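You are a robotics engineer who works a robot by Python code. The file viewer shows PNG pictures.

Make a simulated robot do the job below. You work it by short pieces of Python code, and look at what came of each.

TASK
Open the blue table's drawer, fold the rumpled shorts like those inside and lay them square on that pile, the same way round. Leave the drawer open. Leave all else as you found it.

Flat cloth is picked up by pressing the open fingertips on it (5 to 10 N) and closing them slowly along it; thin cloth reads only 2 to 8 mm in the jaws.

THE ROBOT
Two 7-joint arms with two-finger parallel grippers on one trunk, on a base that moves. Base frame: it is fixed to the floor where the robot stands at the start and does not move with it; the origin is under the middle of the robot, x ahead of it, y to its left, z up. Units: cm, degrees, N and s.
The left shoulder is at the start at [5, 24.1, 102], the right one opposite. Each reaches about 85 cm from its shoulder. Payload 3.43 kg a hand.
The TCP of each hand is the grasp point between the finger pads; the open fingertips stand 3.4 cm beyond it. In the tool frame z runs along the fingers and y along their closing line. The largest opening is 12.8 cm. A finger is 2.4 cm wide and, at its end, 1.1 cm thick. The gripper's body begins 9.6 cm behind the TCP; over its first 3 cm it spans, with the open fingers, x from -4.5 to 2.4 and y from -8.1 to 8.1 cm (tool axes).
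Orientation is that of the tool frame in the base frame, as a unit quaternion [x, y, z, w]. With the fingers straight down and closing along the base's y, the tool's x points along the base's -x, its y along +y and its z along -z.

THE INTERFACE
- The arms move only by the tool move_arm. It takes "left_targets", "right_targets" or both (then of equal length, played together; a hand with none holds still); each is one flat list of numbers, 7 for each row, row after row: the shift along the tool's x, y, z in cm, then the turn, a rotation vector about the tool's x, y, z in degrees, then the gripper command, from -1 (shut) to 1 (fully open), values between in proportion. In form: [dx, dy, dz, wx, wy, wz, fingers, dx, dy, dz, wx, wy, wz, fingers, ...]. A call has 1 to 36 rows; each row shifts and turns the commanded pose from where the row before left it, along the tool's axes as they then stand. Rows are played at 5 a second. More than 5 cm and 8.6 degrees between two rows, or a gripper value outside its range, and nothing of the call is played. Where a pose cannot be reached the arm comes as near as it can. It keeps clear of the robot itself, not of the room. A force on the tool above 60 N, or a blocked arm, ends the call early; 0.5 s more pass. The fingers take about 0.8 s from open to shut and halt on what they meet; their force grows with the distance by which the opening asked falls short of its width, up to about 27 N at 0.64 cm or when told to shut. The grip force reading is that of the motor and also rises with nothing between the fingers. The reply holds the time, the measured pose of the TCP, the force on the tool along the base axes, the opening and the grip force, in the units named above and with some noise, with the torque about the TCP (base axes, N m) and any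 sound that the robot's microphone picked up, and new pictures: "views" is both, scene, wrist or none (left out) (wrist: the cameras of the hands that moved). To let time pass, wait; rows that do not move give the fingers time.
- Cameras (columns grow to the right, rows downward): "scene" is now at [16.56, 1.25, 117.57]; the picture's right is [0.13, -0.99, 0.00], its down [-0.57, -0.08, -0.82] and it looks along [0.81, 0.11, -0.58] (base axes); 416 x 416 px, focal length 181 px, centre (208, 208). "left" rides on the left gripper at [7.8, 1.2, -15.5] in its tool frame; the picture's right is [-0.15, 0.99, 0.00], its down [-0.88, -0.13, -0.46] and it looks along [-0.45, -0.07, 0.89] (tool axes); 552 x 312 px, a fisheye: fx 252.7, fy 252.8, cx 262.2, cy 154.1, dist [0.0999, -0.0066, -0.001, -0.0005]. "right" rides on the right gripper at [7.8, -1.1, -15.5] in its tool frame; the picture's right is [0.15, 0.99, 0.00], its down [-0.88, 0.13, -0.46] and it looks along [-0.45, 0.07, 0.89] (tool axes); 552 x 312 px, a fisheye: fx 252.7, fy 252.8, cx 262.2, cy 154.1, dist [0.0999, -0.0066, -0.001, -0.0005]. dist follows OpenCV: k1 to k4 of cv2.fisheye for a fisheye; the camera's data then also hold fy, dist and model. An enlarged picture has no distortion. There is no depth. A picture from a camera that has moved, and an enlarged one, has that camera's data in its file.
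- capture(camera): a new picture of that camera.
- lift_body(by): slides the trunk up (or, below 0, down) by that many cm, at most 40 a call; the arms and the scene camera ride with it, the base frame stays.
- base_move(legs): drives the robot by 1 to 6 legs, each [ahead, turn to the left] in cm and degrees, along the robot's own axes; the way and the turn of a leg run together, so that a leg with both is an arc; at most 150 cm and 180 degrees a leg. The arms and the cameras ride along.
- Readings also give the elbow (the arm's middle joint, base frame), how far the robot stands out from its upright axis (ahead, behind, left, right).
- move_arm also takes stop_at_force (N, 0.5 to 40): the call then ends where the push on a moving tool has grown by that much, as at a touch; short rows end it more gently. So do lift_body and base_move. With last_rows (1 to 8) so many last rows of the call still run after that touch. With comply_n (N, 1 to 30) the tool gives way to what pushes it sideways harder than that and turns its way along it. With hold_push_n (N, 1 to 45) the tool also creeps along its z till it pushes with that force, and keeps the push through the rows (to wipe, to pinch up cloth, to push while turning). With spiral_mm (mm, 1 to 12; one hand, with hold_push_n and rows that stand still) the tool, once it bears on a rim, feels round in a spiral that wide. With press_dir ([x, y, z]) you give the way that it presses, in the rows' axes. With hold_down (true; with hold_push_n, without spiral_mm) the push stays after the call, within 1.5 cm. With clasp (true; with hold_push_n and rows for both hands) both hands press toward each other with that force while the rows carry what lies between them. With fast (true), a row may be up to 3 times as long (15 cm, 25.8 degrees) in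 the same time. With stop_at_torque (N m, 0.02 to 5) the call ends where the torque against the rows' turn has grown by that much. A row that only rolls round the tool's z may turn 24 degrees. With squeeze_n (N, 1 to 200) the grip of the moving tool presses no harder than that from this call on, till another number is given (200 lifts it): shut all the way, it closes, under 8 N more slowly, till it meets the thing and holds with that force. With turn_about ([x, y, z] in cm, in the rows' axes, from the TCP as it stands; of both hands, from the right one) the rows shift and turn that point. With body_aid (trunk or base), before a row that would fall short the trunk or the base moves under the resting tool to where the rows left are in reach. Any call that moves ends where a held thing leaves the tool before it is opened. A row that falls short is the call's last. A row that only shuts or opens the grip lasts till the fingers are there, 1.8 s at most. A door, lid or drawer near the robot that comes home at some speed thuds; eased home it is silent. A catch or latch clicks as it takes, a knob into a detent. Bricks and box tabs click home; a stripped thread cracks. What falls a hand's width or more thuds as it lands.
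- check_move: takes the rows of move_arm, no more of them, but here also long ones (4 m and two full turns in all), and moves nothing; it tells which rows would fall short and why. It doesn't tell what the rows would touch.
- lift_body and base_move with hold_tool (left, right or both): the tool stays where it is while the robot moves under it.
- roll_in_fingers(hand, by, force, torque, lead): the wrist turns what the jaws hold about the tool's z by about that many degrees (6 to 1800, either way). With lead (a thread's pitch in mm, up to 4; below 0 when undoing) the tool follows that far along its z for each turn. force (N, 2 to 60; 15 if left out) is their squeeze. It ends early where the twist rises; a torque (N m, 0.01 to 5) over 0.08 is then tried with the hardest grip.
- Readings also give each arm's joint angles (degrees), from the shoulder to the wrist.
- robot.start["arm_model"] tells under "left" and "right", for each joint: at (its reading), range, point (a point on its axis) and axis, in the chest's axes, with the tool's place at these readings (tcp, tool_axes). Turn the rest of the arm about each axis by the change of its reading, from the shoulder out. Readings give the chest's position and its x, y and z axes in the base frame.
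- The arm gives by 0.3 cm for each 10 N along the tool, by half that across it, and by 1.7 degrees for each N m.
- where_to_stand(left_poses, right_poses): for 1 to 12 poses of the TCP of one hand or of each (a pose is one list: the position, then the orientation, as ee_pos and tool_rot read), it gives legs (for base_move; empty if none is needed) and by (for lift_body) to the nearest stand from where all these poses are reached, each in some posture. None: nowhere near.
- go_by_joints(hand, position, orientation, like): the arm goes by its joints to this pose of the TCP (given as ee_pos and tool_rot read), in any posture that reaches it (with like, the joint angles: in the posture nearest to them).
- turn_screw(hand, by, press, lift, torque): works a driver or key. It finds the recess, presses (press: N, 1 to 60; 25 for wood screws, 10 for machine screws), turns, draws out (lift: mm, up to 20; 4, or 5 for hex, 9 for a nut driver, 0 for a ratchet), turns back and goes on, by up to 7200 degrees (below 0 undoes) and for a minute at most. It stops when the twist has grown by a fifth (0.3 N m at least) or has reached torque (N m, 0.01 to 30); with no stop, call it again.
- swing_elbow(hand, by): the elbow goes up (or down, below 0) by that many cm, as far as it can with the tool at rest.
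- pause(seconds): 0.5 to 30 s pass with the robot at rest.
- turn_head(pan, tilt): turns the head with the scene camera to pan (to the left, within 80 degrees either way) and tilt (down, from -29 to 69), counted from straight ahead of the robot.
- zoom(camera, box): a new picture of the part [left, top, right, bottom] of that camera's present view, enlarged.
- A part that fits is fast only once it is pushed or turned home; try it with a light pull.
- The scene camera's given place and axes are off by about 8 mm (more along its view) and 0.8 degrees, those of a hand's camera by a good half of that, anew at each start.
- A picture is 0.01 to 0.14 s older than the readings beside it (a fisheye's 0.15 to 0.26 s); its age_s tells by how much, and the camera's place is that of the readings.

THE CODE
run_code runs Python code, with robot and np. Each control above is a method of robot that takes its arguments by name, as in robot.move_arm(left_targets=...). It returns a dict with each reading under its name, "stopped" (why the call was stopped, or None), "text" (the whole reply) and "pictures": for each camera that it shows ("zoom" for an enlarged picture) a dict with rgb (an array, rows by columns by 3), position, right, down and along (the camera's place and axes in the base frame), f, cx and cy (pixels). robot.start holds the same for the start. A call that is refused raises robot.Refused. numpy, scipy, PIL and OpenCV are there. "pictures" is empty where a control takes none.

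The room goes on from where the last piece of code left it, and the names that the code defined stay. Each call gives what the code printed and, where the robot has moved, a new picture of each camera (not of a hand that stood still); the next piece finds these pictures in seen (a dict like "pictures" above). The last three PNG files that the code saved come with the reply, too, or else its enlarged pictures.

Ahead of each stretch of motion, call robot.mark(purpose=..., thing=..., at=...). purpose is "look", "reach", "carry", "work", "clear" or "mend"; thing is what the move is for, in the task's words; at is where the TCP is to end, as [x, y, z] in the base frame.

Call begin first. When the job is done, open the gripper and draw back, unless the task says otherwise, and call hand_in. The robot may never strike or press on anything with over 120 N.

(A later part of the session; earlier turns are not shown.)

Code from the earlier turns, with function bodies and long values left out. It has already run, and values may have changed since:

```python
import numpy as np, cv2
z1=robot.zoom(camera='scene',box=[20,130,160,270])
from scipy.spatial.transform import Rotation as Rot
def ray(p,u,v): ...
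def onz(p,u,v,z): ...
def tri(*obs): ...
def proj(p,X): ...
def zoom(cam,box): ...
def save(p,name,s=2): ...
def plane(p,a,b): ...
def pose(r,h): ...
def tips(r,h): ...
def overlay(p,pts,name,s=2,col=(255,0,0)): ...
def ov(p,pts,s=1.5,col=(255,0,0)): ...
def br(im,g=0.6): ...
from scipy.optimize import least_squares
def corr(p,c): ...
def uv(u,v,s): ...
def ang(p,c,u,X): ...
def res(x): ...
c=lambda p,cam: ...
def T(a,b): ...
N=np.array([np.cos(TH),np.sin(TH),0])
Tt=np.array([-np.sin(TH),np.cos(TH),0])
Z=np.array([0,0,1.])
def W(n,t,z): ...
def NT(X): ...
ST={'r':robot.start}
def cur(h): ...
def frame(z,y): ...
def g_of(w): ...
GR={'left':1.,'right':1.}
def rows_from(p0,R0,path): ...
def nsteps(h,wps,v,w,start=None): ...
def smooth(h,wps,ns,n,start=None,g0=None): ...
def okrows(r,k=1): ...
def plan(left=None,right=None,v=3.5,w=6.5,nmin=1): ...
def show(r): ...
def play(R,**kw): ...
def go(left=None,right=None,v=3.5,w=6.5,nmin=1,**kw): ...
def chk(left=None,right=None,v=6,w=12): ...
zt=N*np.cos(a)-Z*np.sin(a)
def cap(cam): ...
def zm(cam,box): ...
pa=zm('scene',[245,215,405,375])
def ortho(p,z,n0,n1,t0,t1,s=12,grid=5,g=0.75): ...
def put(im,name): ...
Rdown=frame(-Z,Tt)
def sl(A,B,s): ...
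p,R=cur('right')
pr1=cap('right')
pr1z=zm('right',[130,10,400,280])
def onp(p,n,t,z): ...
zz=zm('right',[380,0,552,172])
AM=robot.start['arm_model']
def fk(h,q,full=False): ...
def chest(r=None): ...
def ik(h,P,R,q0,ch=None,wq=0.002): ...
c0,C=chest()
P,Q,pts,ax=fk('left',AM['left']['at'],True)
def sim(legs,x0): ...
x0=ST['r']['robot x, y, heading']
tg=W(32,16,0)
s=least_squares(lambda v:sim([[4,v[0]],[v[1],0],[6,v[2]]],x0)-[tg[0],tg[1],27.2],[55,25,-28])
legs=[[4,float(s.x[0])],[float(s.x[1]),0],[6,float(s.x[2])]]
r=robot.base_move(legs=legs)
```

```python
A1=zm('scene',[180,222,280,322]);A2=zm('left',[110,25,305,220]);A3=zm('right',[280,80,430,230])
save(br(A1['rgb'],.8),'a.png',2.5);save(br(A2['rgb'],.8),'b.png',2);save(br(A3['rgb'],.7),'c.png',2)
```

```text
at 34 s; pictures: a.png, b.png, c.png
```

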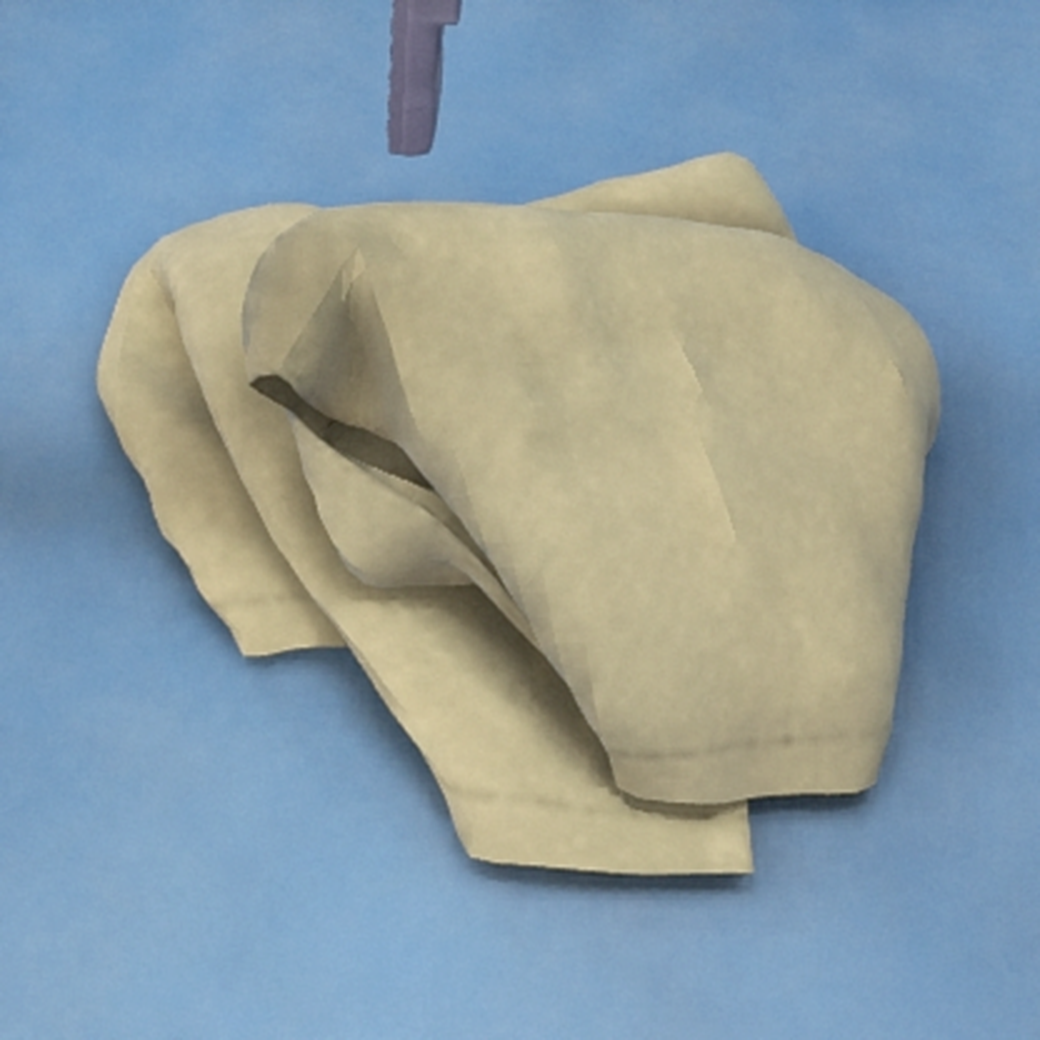

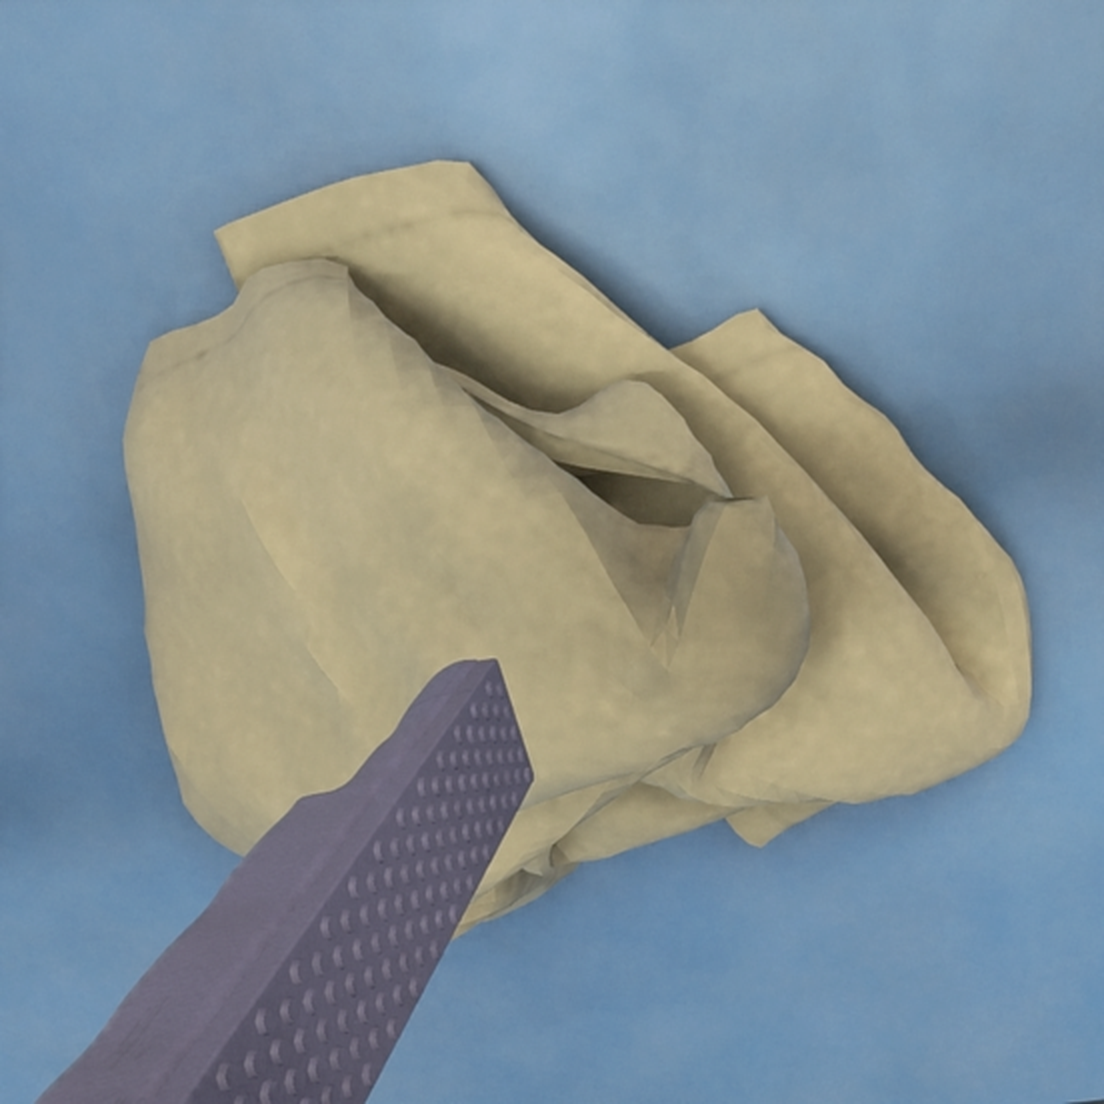

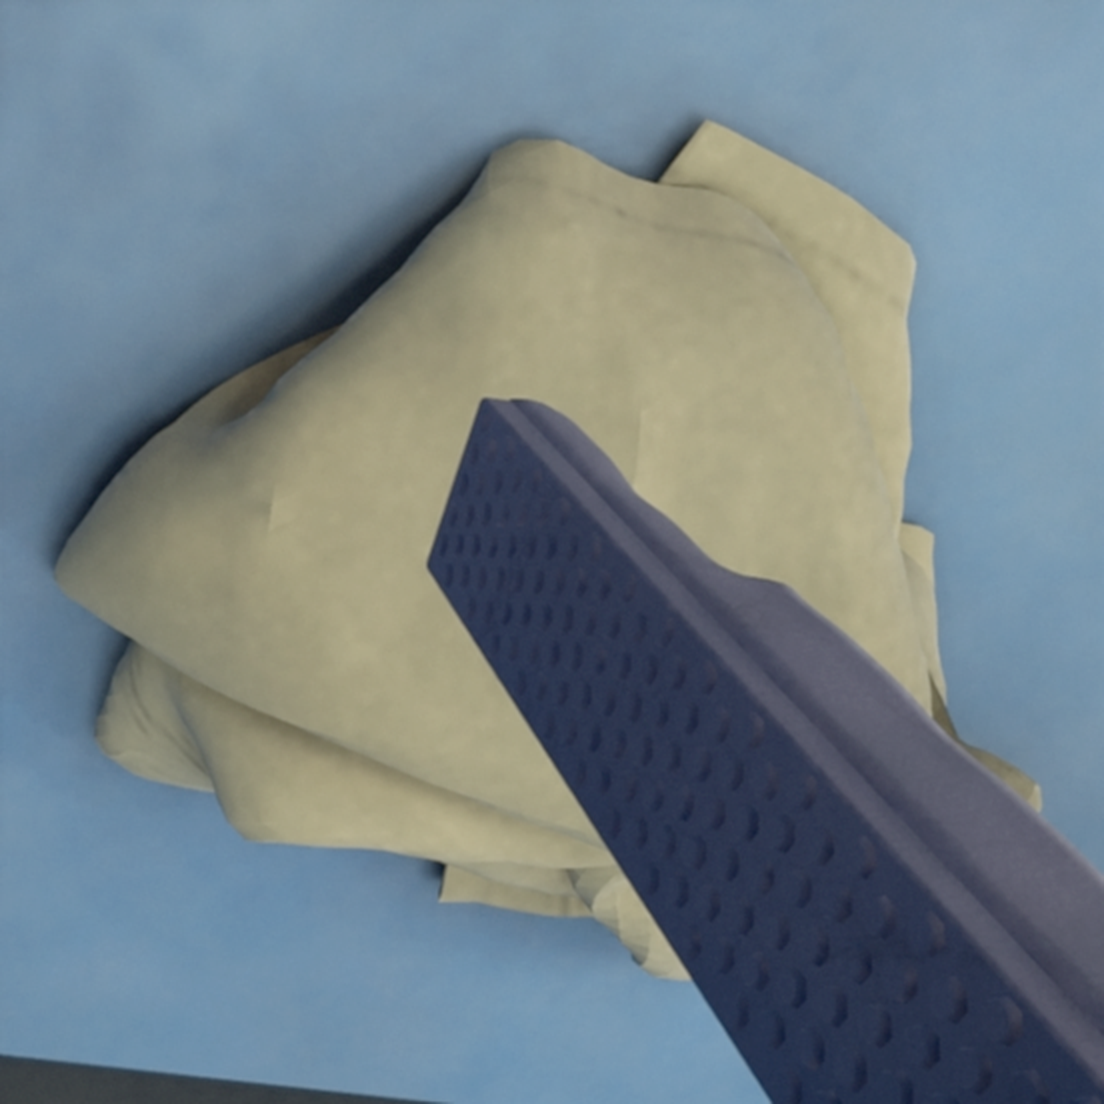

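```python
def T3(a=None,b=None,c=None):
    o=[]
    if a:o.append((A1,*uv(*a,2.5)))
    if b:o.append((A2,*uv(*b,2)))
    if c:o.append((A3,*uv(*c,2)))
    X,e=tri(*o);return NT(X),e
print('2nd R',T3((752,873),(216,231),(707,121)))
print('2nd L',T3((470,856),(469,163),(914,255)))
print('3rd L',T3((245,656),(758,309),(934,533)))
print('top R',T3((876,788),(148,343),(535,140)))
print('top L',T3((618,790),(345,264)))
print('2nd line L',T3((448,790),(512,216),(908,310)))
print('opening tip',T3((251,383),(768,498)))
print('flap',T3((360,585),(635,380)))
B1=zm('scene',[215,280,270,312]);B2=zm('left',[120,35,200,100]);B3=zm('left',[175,60,260,135])
save(br(B1['rgb'],.8),'a.png',2.5);save(br(B2['rgb'],.8),'b.png',2);save(br(B3['rgb'],.8),'c.png',2)
```

```text
2nd R (array([75.64, 11.55, 82.68]), [0.04, 0.05, 0.04])
2nd L (array([74.77, 18.98, 82.37]), [0.12, 0.03, 0.1])
3rd L (array([79.56, 26.27, 82.25]), [0.02, 0.04, 0.02])
top R (array([78.49,  8.32, 82.73]), [0.16, 0.23, 0.13])
top L (array([76.81, 15.24, 83.54]), [0.05, 0.05])
2nd line L (array([76.11, 19.82, 82.85]), [0.18, 0.15, 0.3])
opening tip (array([82.87, 26.69, 90.56]), [0.01, 0.01])
flap (array([80.55, 22.98, 85.32]), [0.06, 0.06])
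at 34 s; pictures: a.png, b.png, c.png
```

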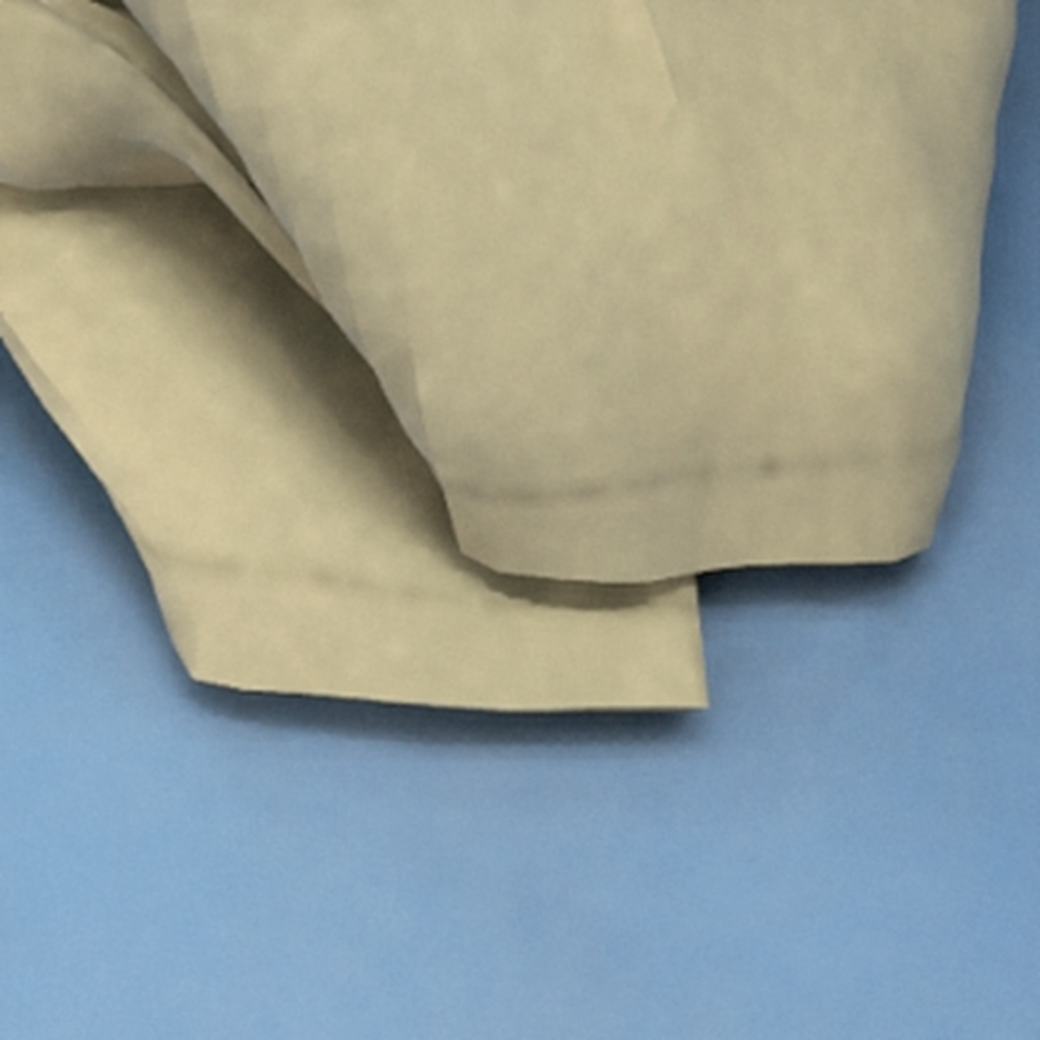

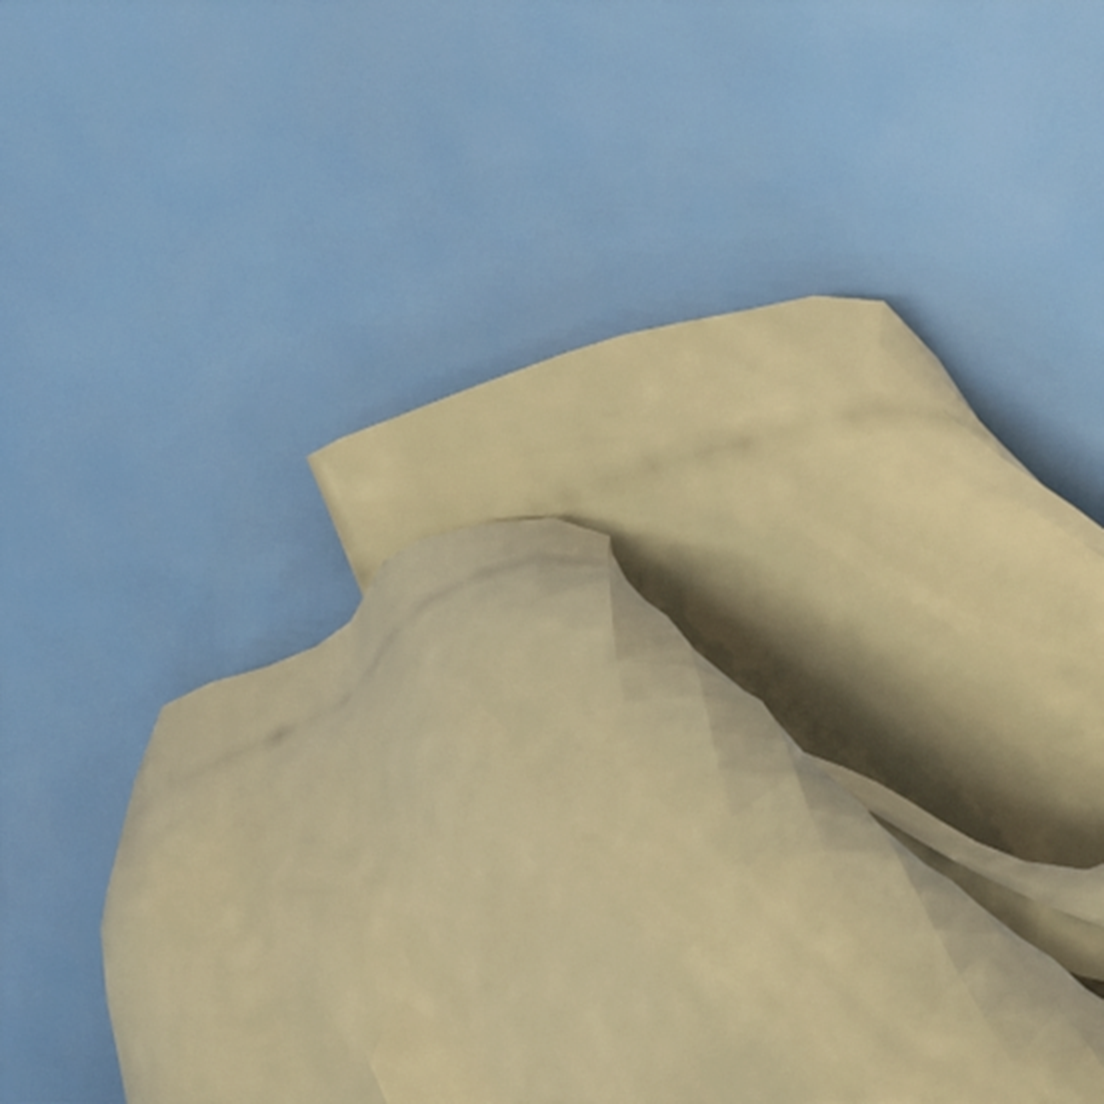

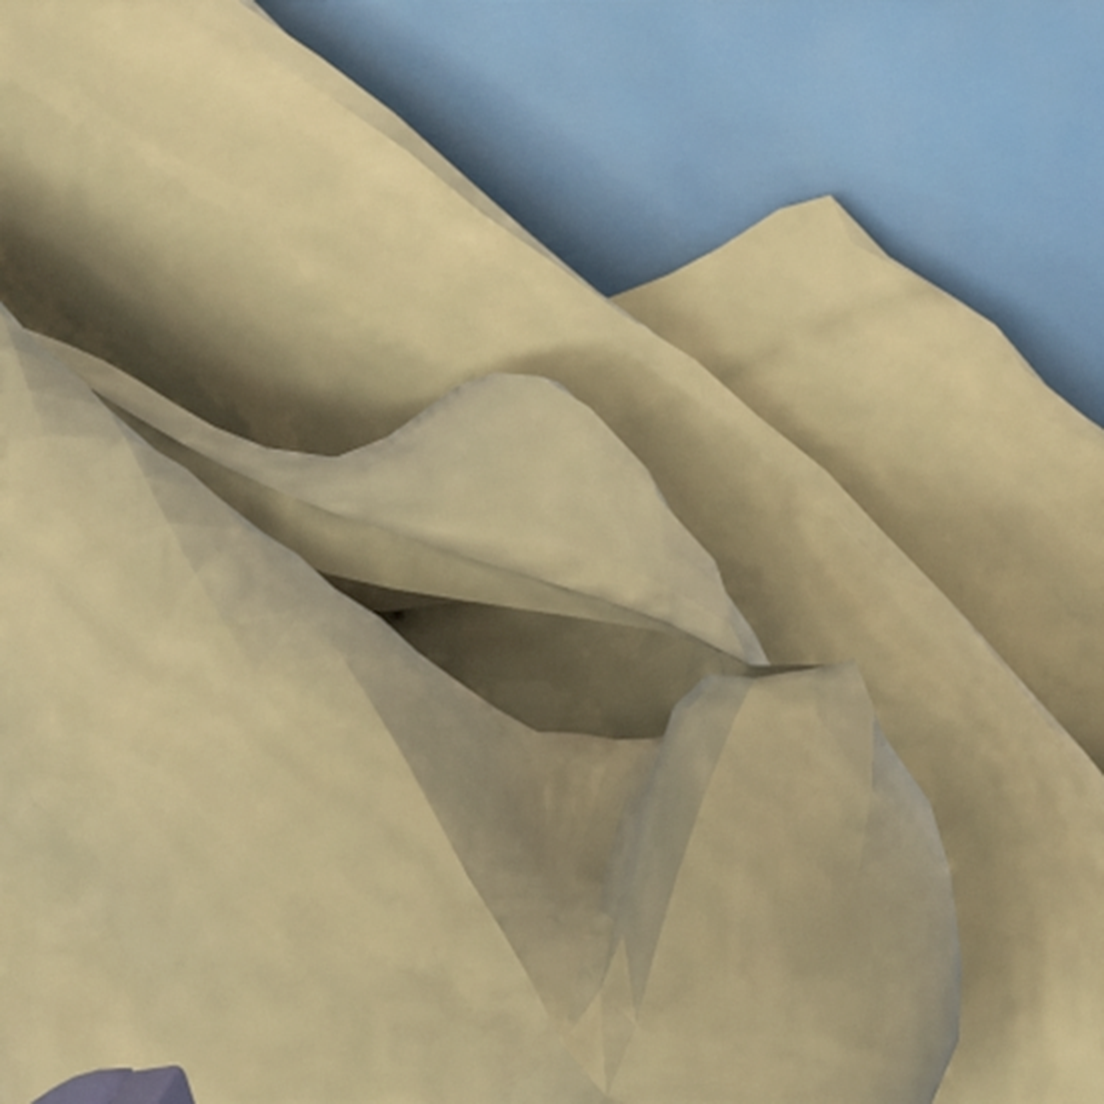

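```python
Z0=z1['pictures']['zoom']['rgb'];save(br(Z0[90:270,60:330],.7),'a.png',4.5)
B4=zm('left',[165,130,275,200]);B5=zm('right',[285,140,395,225])
save(br(B4['rgb'],.8),'b.png',2);save(br(B5['rgb'],.7),'c.png',2)
```

```text
at 34 s; pictures: a.png, b.png, c.png
```

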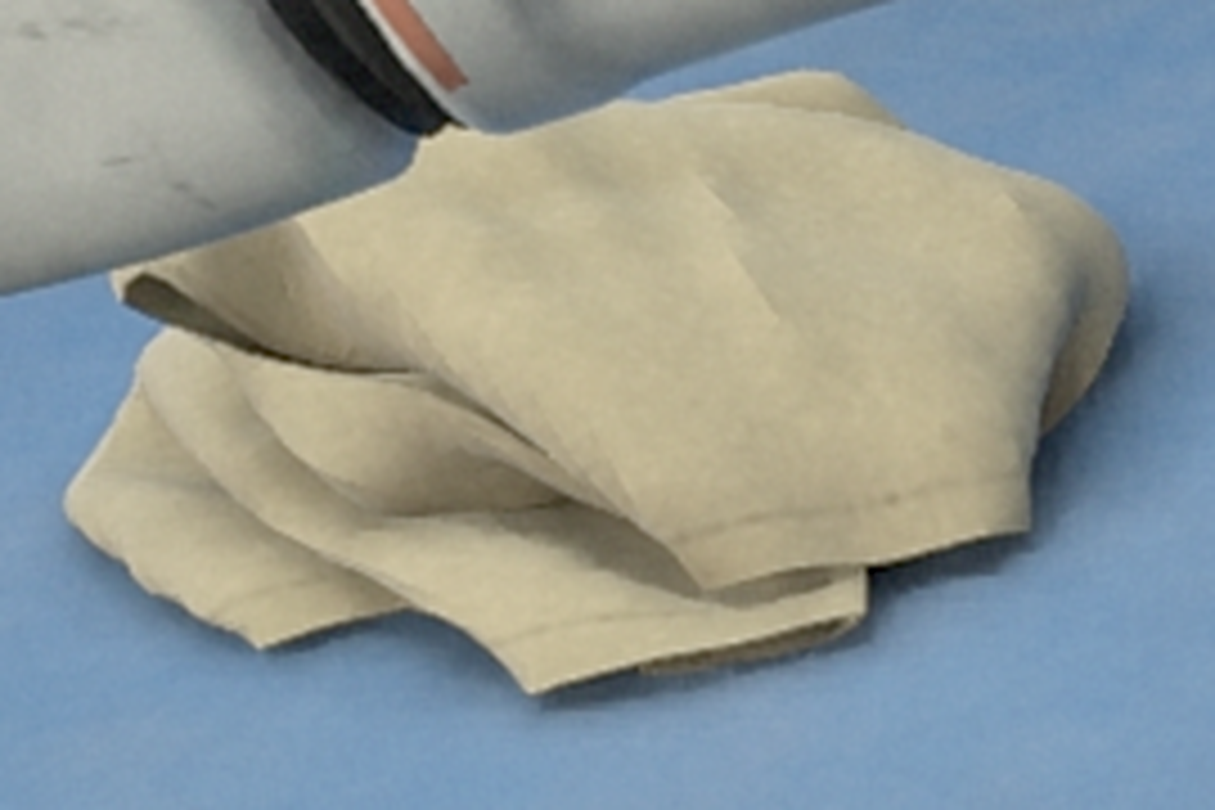

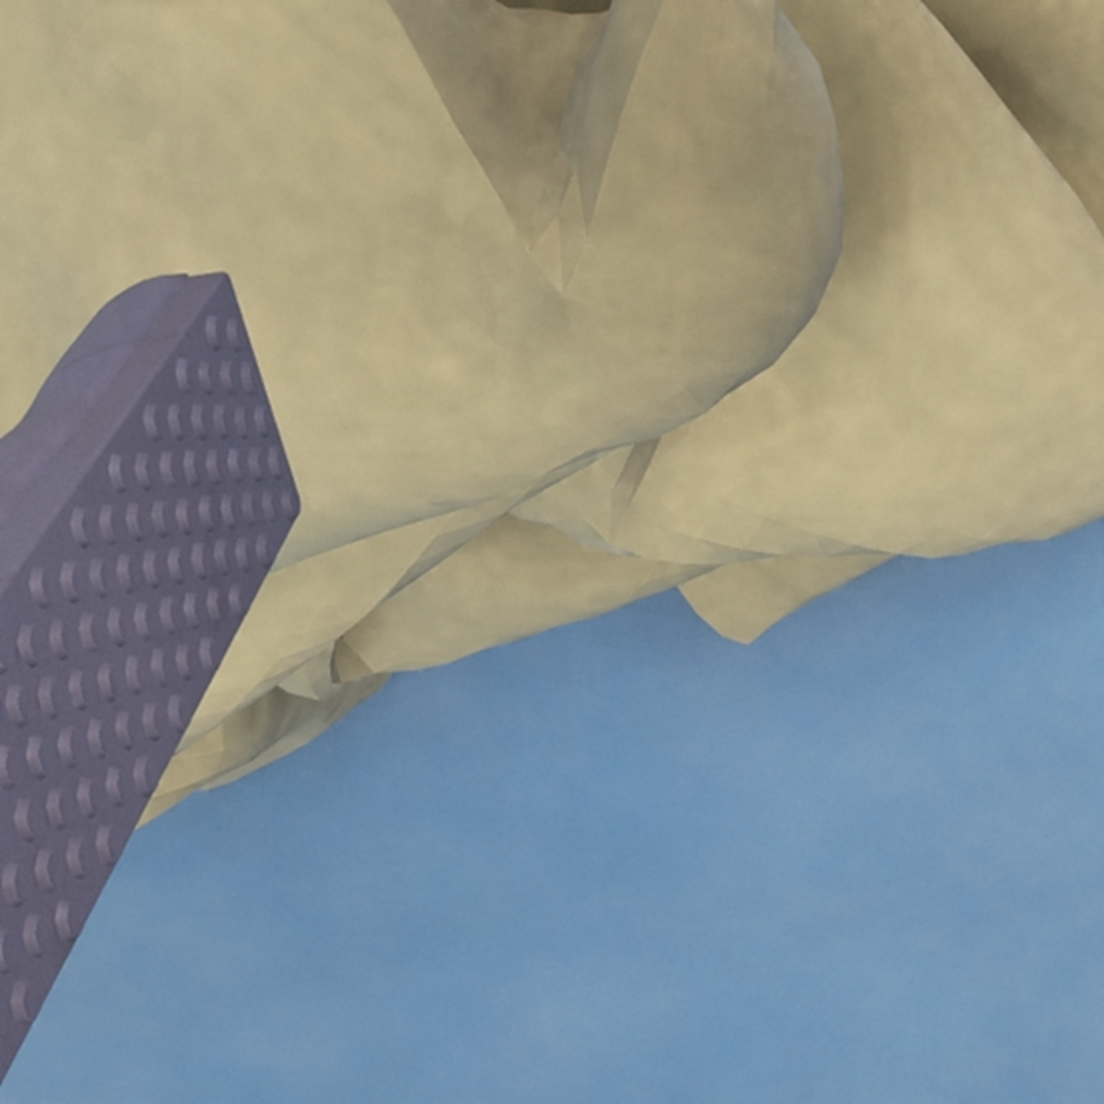

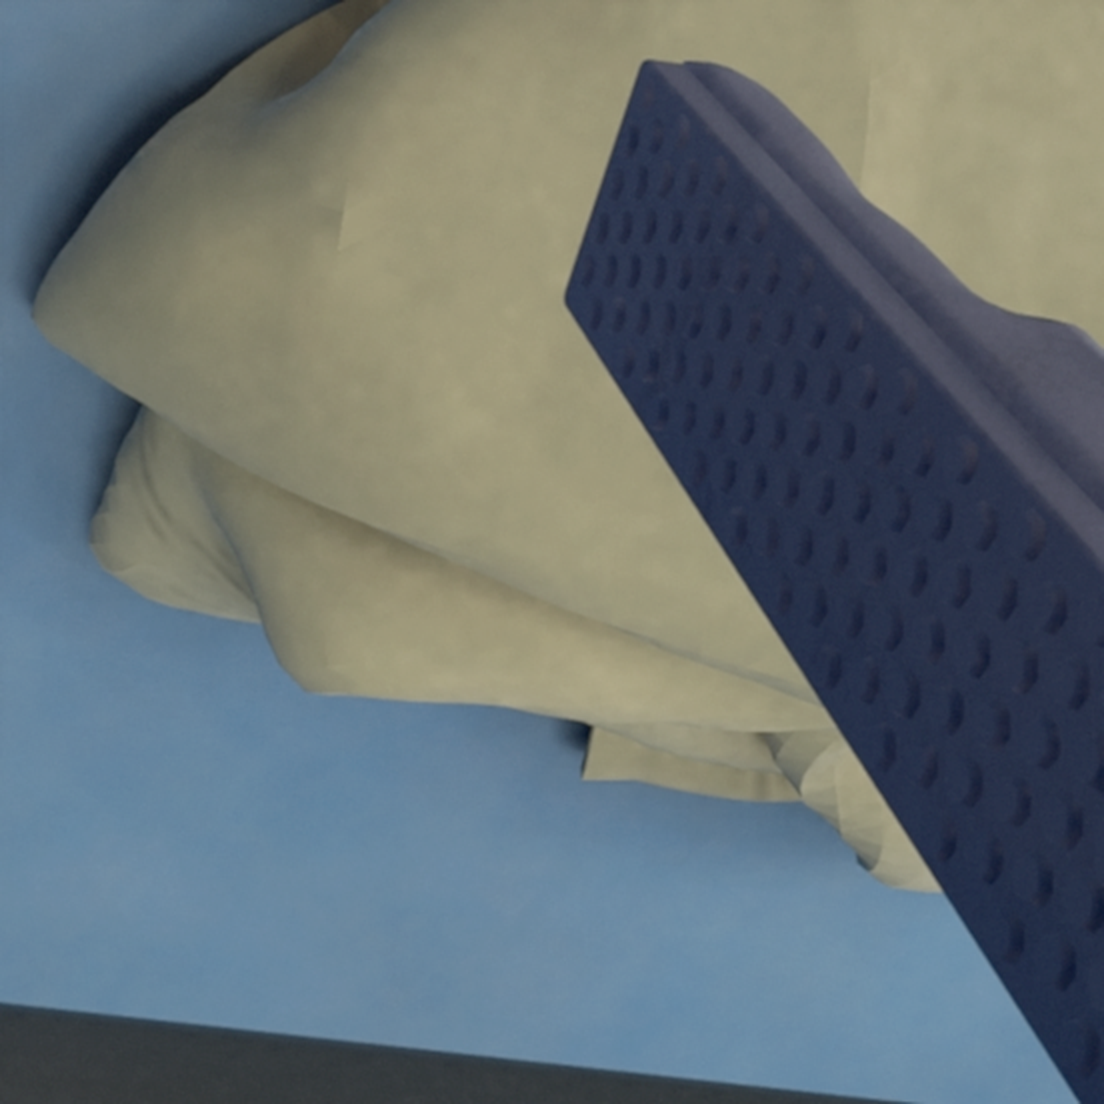

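```python
put(ortho(A2,82.5,70,104,0,40,26,grid=2),'a.png');put(ortho(A3,83,70,104,0,40,26,grid=2),'b.png')
print('far corner',NT(tri((B4,*uv(748,642,2)),(B5,*uv(585,778,2)))[0]),tri((B4,*uv(748,642,2)),(B5,*uv(585,778,2)))[1])
print('stitch dot',tri((B1,*uv(770,467,2.5)),(B2,*uv(279,737,2)),(A3,*uv(623,212,2))),NT(tri((B1,*uv(770,467,2.5)),(B2,*uv(279,737,2)),(A3,*uv(623,212,2)))[0]))
print(NT(onz(B4,*uv(748,642,2),82)),NT(onz(B5,*uv(585,778,2),82)))
```

```text
far corner [97.16 23.55 83.22] [0.04, 0.04]
stitch dot (array([65.03, 45.53, 84.25]), [0.04, 0.04, 0.01]) [78.65 10.77 84.25]
[97.86 23.32 82.  ] [97.68 24.6  82.  ]
at 34 s; pictures: a.png, b.png
```

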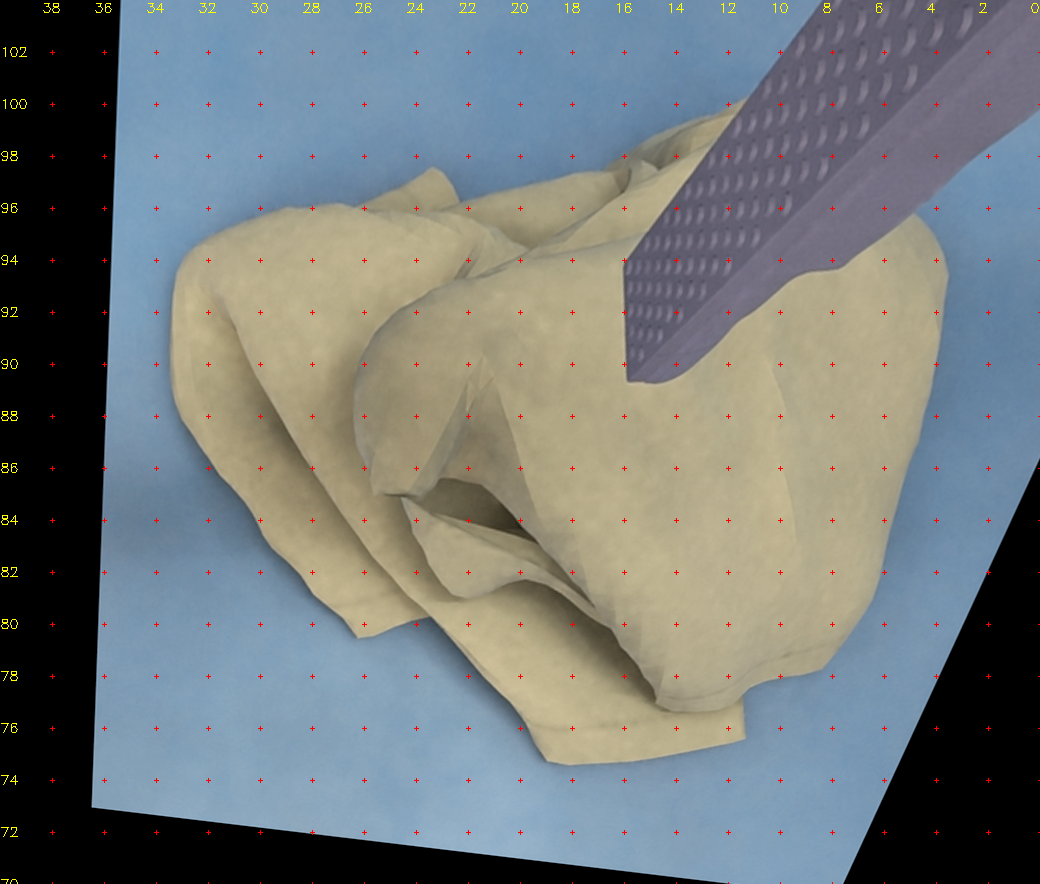

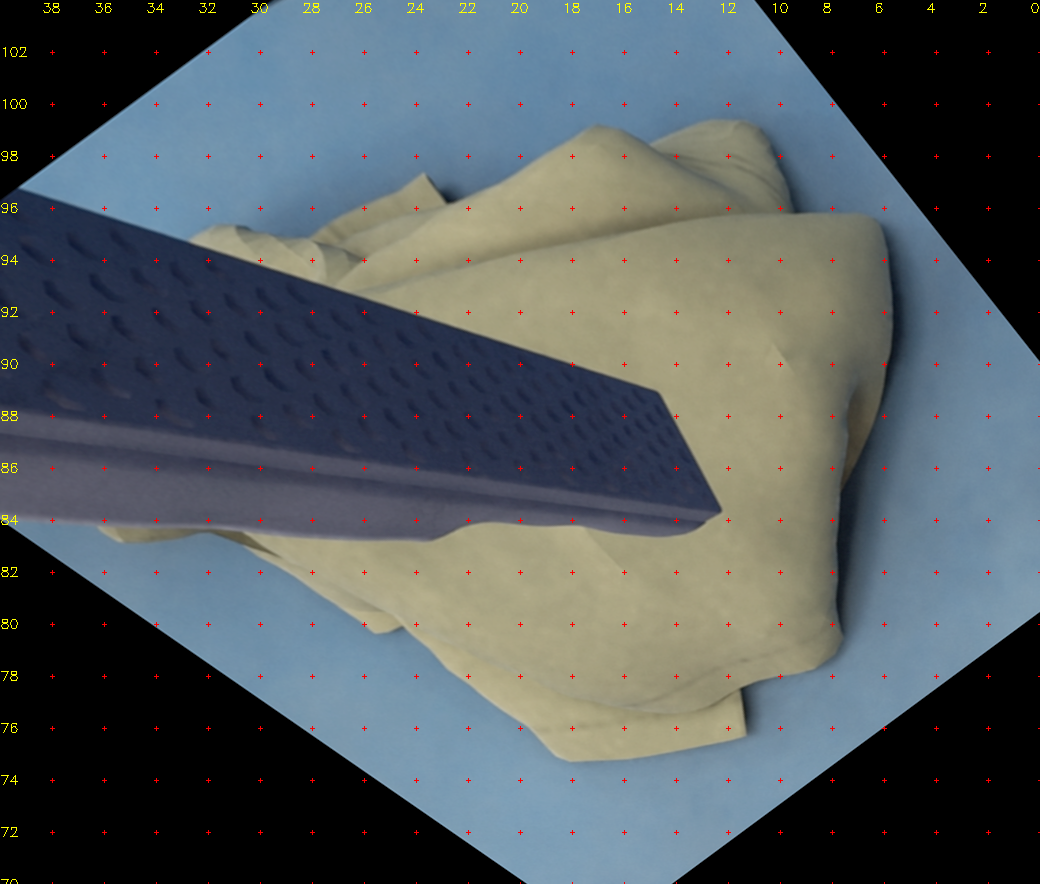

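```python
def RY(yaw=0,pitch=0,roll=0):
    # fingers down, closing along t; yaw about z, then pitch (fingers forward, +n), roll (fingers toward +t)
    return Rot.from_rotvec(N*np.radians(roll))*Rot.from_rotvec(-Tt*np.radians(pitch))*Rot.from_rotvec(Z*np.radians(yaw))*Rdown
QN=np.array([102.4,23.2,-90.7,78.3,100.4,-96.4,55.6])
PR=W(80,7.8,97);RR=RY(0)
q,e=ik('right',PR,RR,QN);print(q,e)
print(ik('right',W(80,7.8,85),RR,q),ik('left',W(81.5,27.5,85),RY(-52),QN))
print(ik('right',W(80,-6,138),RY(0,60),q),ik('left',W(80,38,138),RY(-20,60),QN))
robot.mark(purpose='reach',thing='rumpled shorts',at=list(W(80,7.8,85)))
try:
    r=robot.go_by_joints(hand='right',position=[float(a) for a in W(80,6,101)],orientation=[float(a) for a in RR.as_quat()],like=[float(a) for a in q]);show(r)
except robot.Refused as e: print('refused',e)
```

```text
[ 96.45  27.4  -93.92  91.55  95.7  -88.92  65.6 ] 0.0005101699014069397
(array([  85.36,   26.02, -100.42,   89.1 ,   85.93,  -77.51,   65.6 ]), np.float64(0.000231297964098897)) (array([  85.44,   21.67, -100.42,   82.05,   87.41,  -77.44,    7.35]), np.float64(0.0008865455359240425))
(array([132.01,  51.22, -73.76, 108.25,  79.17, -96.58,  55.71]), np.float64(0.0004772208027404364)) (array([131.42,  45.17, -74.81, 105.98,  78.75, -93.96,  37.75]), np.float64(0.0007235743839307202))
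t 40.8 stopped None
  left [ 83.17  29.48 104.34] F [ 1.95 -1.23  0.3 ] open 12.8 gf 0.1 q [102.4, 23.1, -90.6, 78.2, 100.3, -96.5, 55.6] elb [ 64.04  52.42 124.2 ]
  right [ 79.98   6.04 101.05] F [1.08 0.57 0.  ] open 12.68 gf 0.1 q [98.1, 30.0, -89.0, 92.2, 97.0, -94.7, 64.3] elb [ 65.17 -20.   121.9 ]
at 41 s; pictures: scene, right
```

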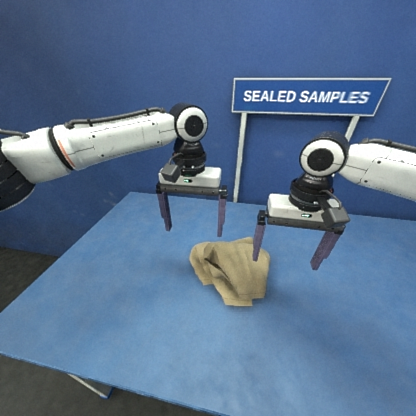

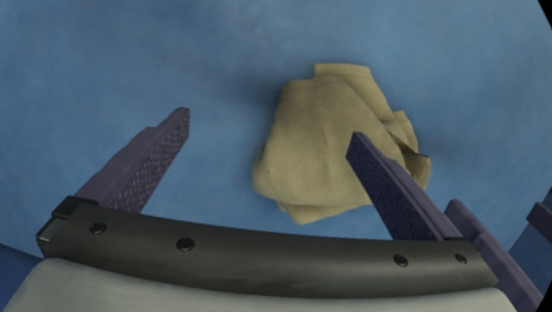

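```python
def RP(yaw=0,pitch=0): return Rot.from_rotvec(Z*np.radians(yaw))*Rot.from_rotvec(-Tt*np.radians(pitch))*Rdown
def tcp(tip,R): return tip-3.4*R.apply([0,0,1.])
def tip(h): p,R=cur(h);return p+3.4*R.apply([0,0,1.])
RL=RP(-52,22);RR=RP(0,0)
tl_=W(81.4,27.1,82.3);tr_=W(80,7.9,82)
zl_=RL.apply([0,0,1.])
wl=[(tcp(tl_-11*zl_,RL),RL,g_of(6)),(tcp(tl_-2*zl_,RL),RL,g_of(5))]
wr=[(tcp(tr_+9*Z,RR),RR,g_of(7)),(tcp(tr_+3.5*Z,RR),RR,g_of(5.5))]
k=chk(left=wl,right=wr,v=3,w=6)
robot.mark(purpose='reach',thing='rumpled shorts',at=list(tcp(tl_,RL)))
if 'every row' in k['text']:
    r=go(left=wl,right=wr)
    a1=zm('scene',[170,215,290,335]);save(br(a1['rgb'],.8),'a.png',2.2)
    a2=zm('left',[170,60,370,250]);save(br(a2['rgb'],.8),'b.png',1.6)
    a3=zm('right',[170,60,370,250]);save(br(a3['rgb'],.7),'c.png',1.6)
```

```text
14 every row is in reach
t 43.7 stopped None
  left [80.11 28.71 87.33] F [1.66 0.16 1.3 ] open 5.03 gf 0.2 q [80.2, 41.7, -93.6, 105.0, 75.7, -60.9, 11.8] elb [ 59.27  61.06 113.6 ]
  right [79.96  7.86 88.88] F [-0.3   0.94 -0.3 ] open 5.47 gf 0.1 q [86.7, 27.0, -95.3, 90.7, 87.3, -83.3, 65.6] elb [ 65.94 -18.49 116.1 ]
   left joints allow a turn about the tool's z of: [180.0, -160.0] | right joints allow a turn about the tool's z of: [100.0, -230.0]
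at 44 s; pictures: scene, right, left, a.png, b.png, c.png
```

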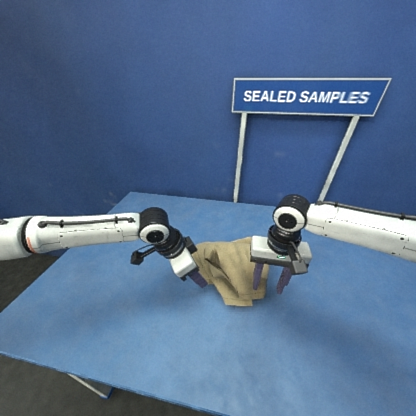

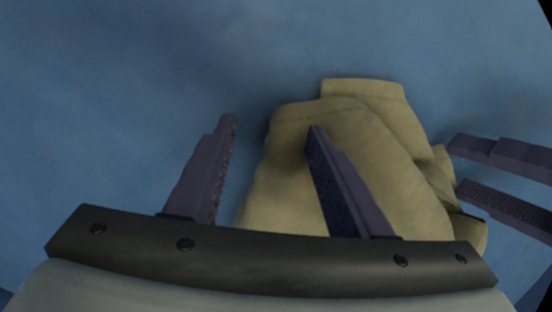

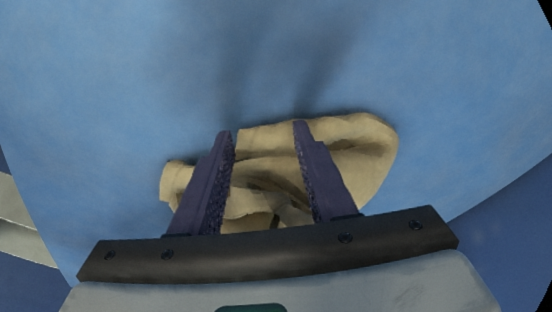

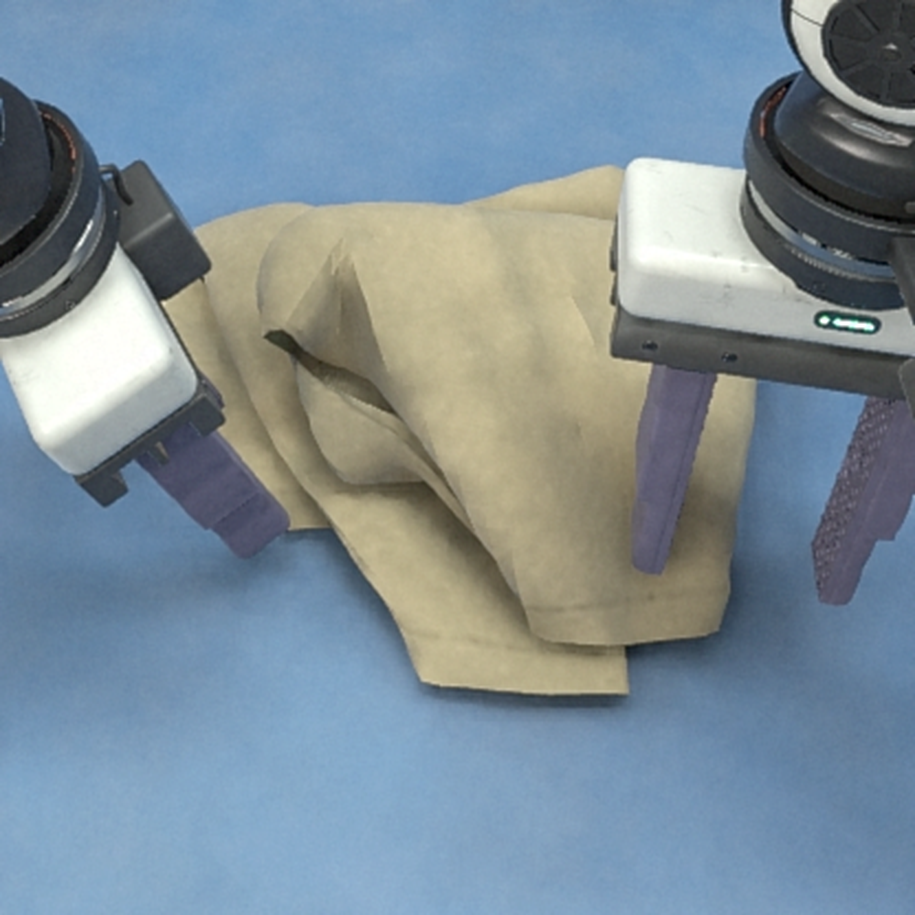

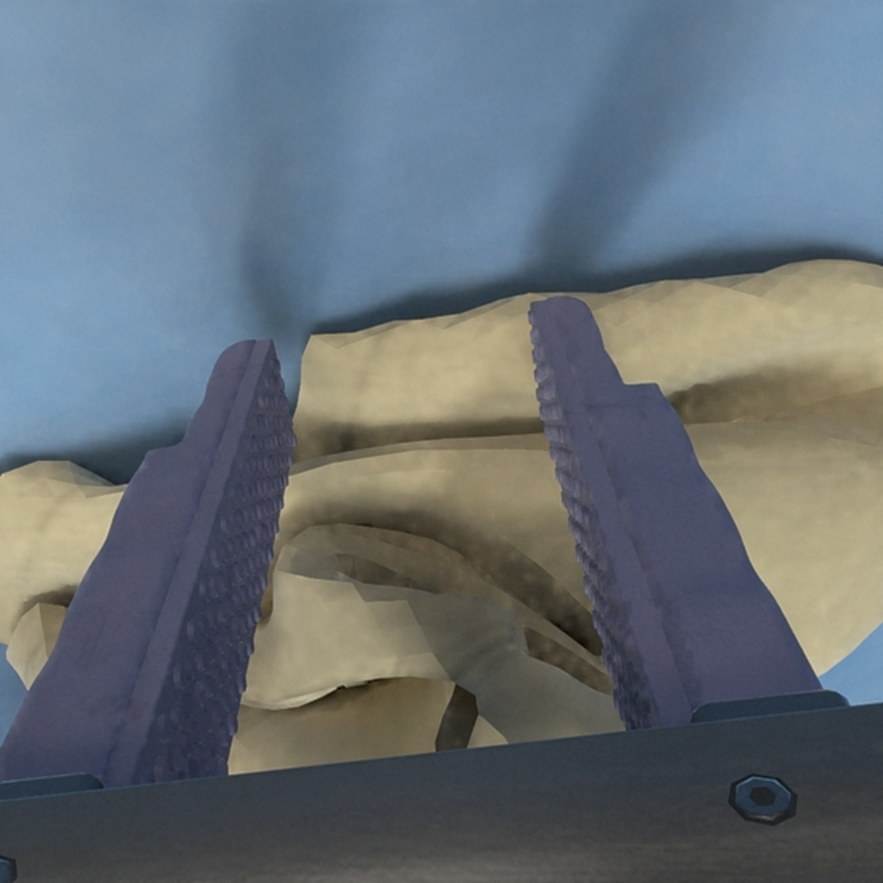

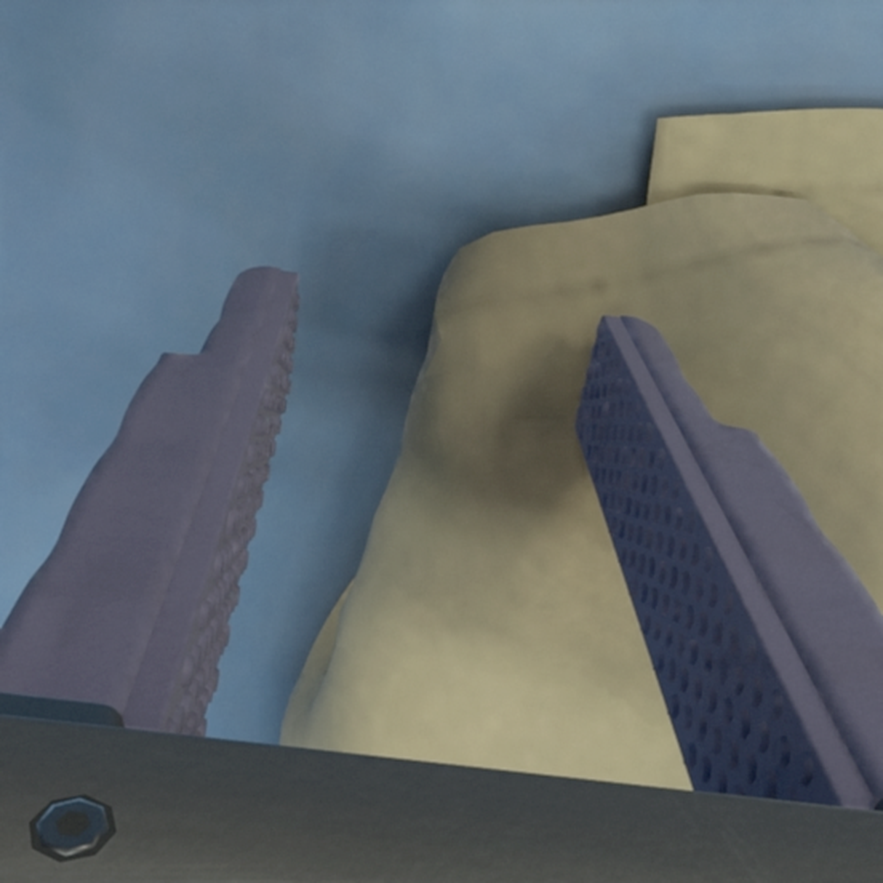

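```python
def press(d,push=7,still=5,**kw):
    R={}
    for h,dz in d.items():
        R[h+'_targets']=[0,0,dz/3,0,0,0,GR[h]]*3+[0,0,0,0,0,0,GR[h]]*still
    r=play(R,hold_push_n=push,**kw)
    for h in d: print('  tip',h,NT(tip(h)))
    return r
def close(hs,push=7,n=9,**kw):
    R={}
    for h in hs:
        R[h+'_targets']=sum([[0,0,0,0,0,0,float(g)] for g in list(np.linspace(GR[h],-1,n+1)[1:])+[-1,-1]],[])
    r=play(R,hold_push_n=push,**kw)
    for h in hs: print('  tip',h,NT(tip(h)))
    return r
r=press({'left':1.2,'right':2.6})
```

```text
t 45.5 stopped None
  left [80.58 28.14 85.58] F [-0.83  1.89  6.1 ] open 5.0 gf 0.1 q [78.3, 39.9, -94.1, 102.5, 74.1, -59.3, 11.6] elb [ 59.75  60.25 112.7 ]
  right [79.99  7.91 85.79] F [-0.72 -0.08  6.1 ] open 5.45 gf 0.0 q [83.4, 26.5, -96.4, 89.4, 84.3, -80.4, 65.3] elb [ 65.94 -18.26 114.4 ]
   left joints allow a turn about the tool's z of: [180.0, -220.0] | right joints allow a turn about the tool's z of: [110.0, -230.0]
  tip left [81.37 27.15 82.42]
  tip right [79.99  7.93 82.39]
at 46 s; pictures: scene, right, left
```

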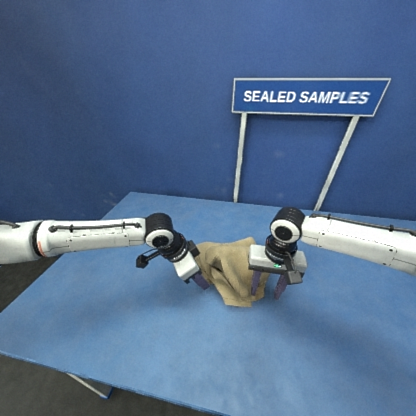

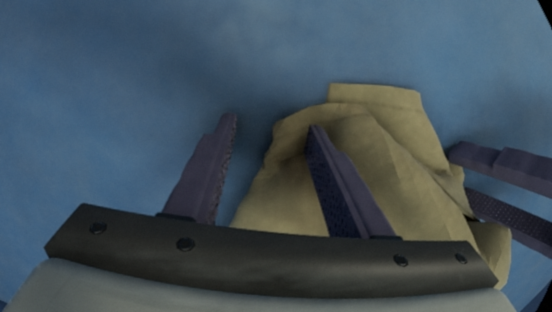

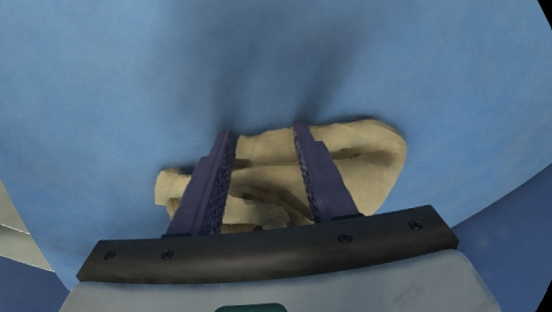

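```python
r=close(['left','right'])
def looks(box=[170,215,290,335],hb=[190,70,350,230]):
    a1=zm('scene',box);a2=zm('left',hb);a3=zm('right',hb)
    save(br(a1['rgb'],.8),'a.png',2.2);put(np.hstack([br(a2['rgb'],.75),br(a3['rgb'],.65)]),'b.png');return a1,a2,a3
_=looks()
```

```text
t 48.7 stopped stopped in row 5 (left hand): the held thing left the tool; the commanded pose is now the measured one
  left [80.62 28.05 85.58] F [0.58 0.04 1.7 ] open 2.0 gf 0.9 q [78.1, 39.9, -93.9, 102.5, 74.1, -59.3, 11.5] elb [ 59.75  60.25 112.6 ]
  right [80.03  8.1  85.82] F [-1.73  1.23  2.4 ] open 2.23 gf 0.6 q [83.3, 26.6, -96.1, 89.7, 84.1, -80.1, 65.3] elb [ 65.9  -18.35 114.4 ]
   left joints allow a turn about the tool's z of: [180.0, -220.0] | right joints allow a turn about the tool's z of: [110.0, -230.0] | stopped in row 5 (left hand): the held thing left the tool; the commanded pose is now the measured one
  tip left [81.4  27.05 82.43]
  tip right [80.04  8.14 82.42]
at 49 s; pictures: scene, right, left, a.png, b.png
```

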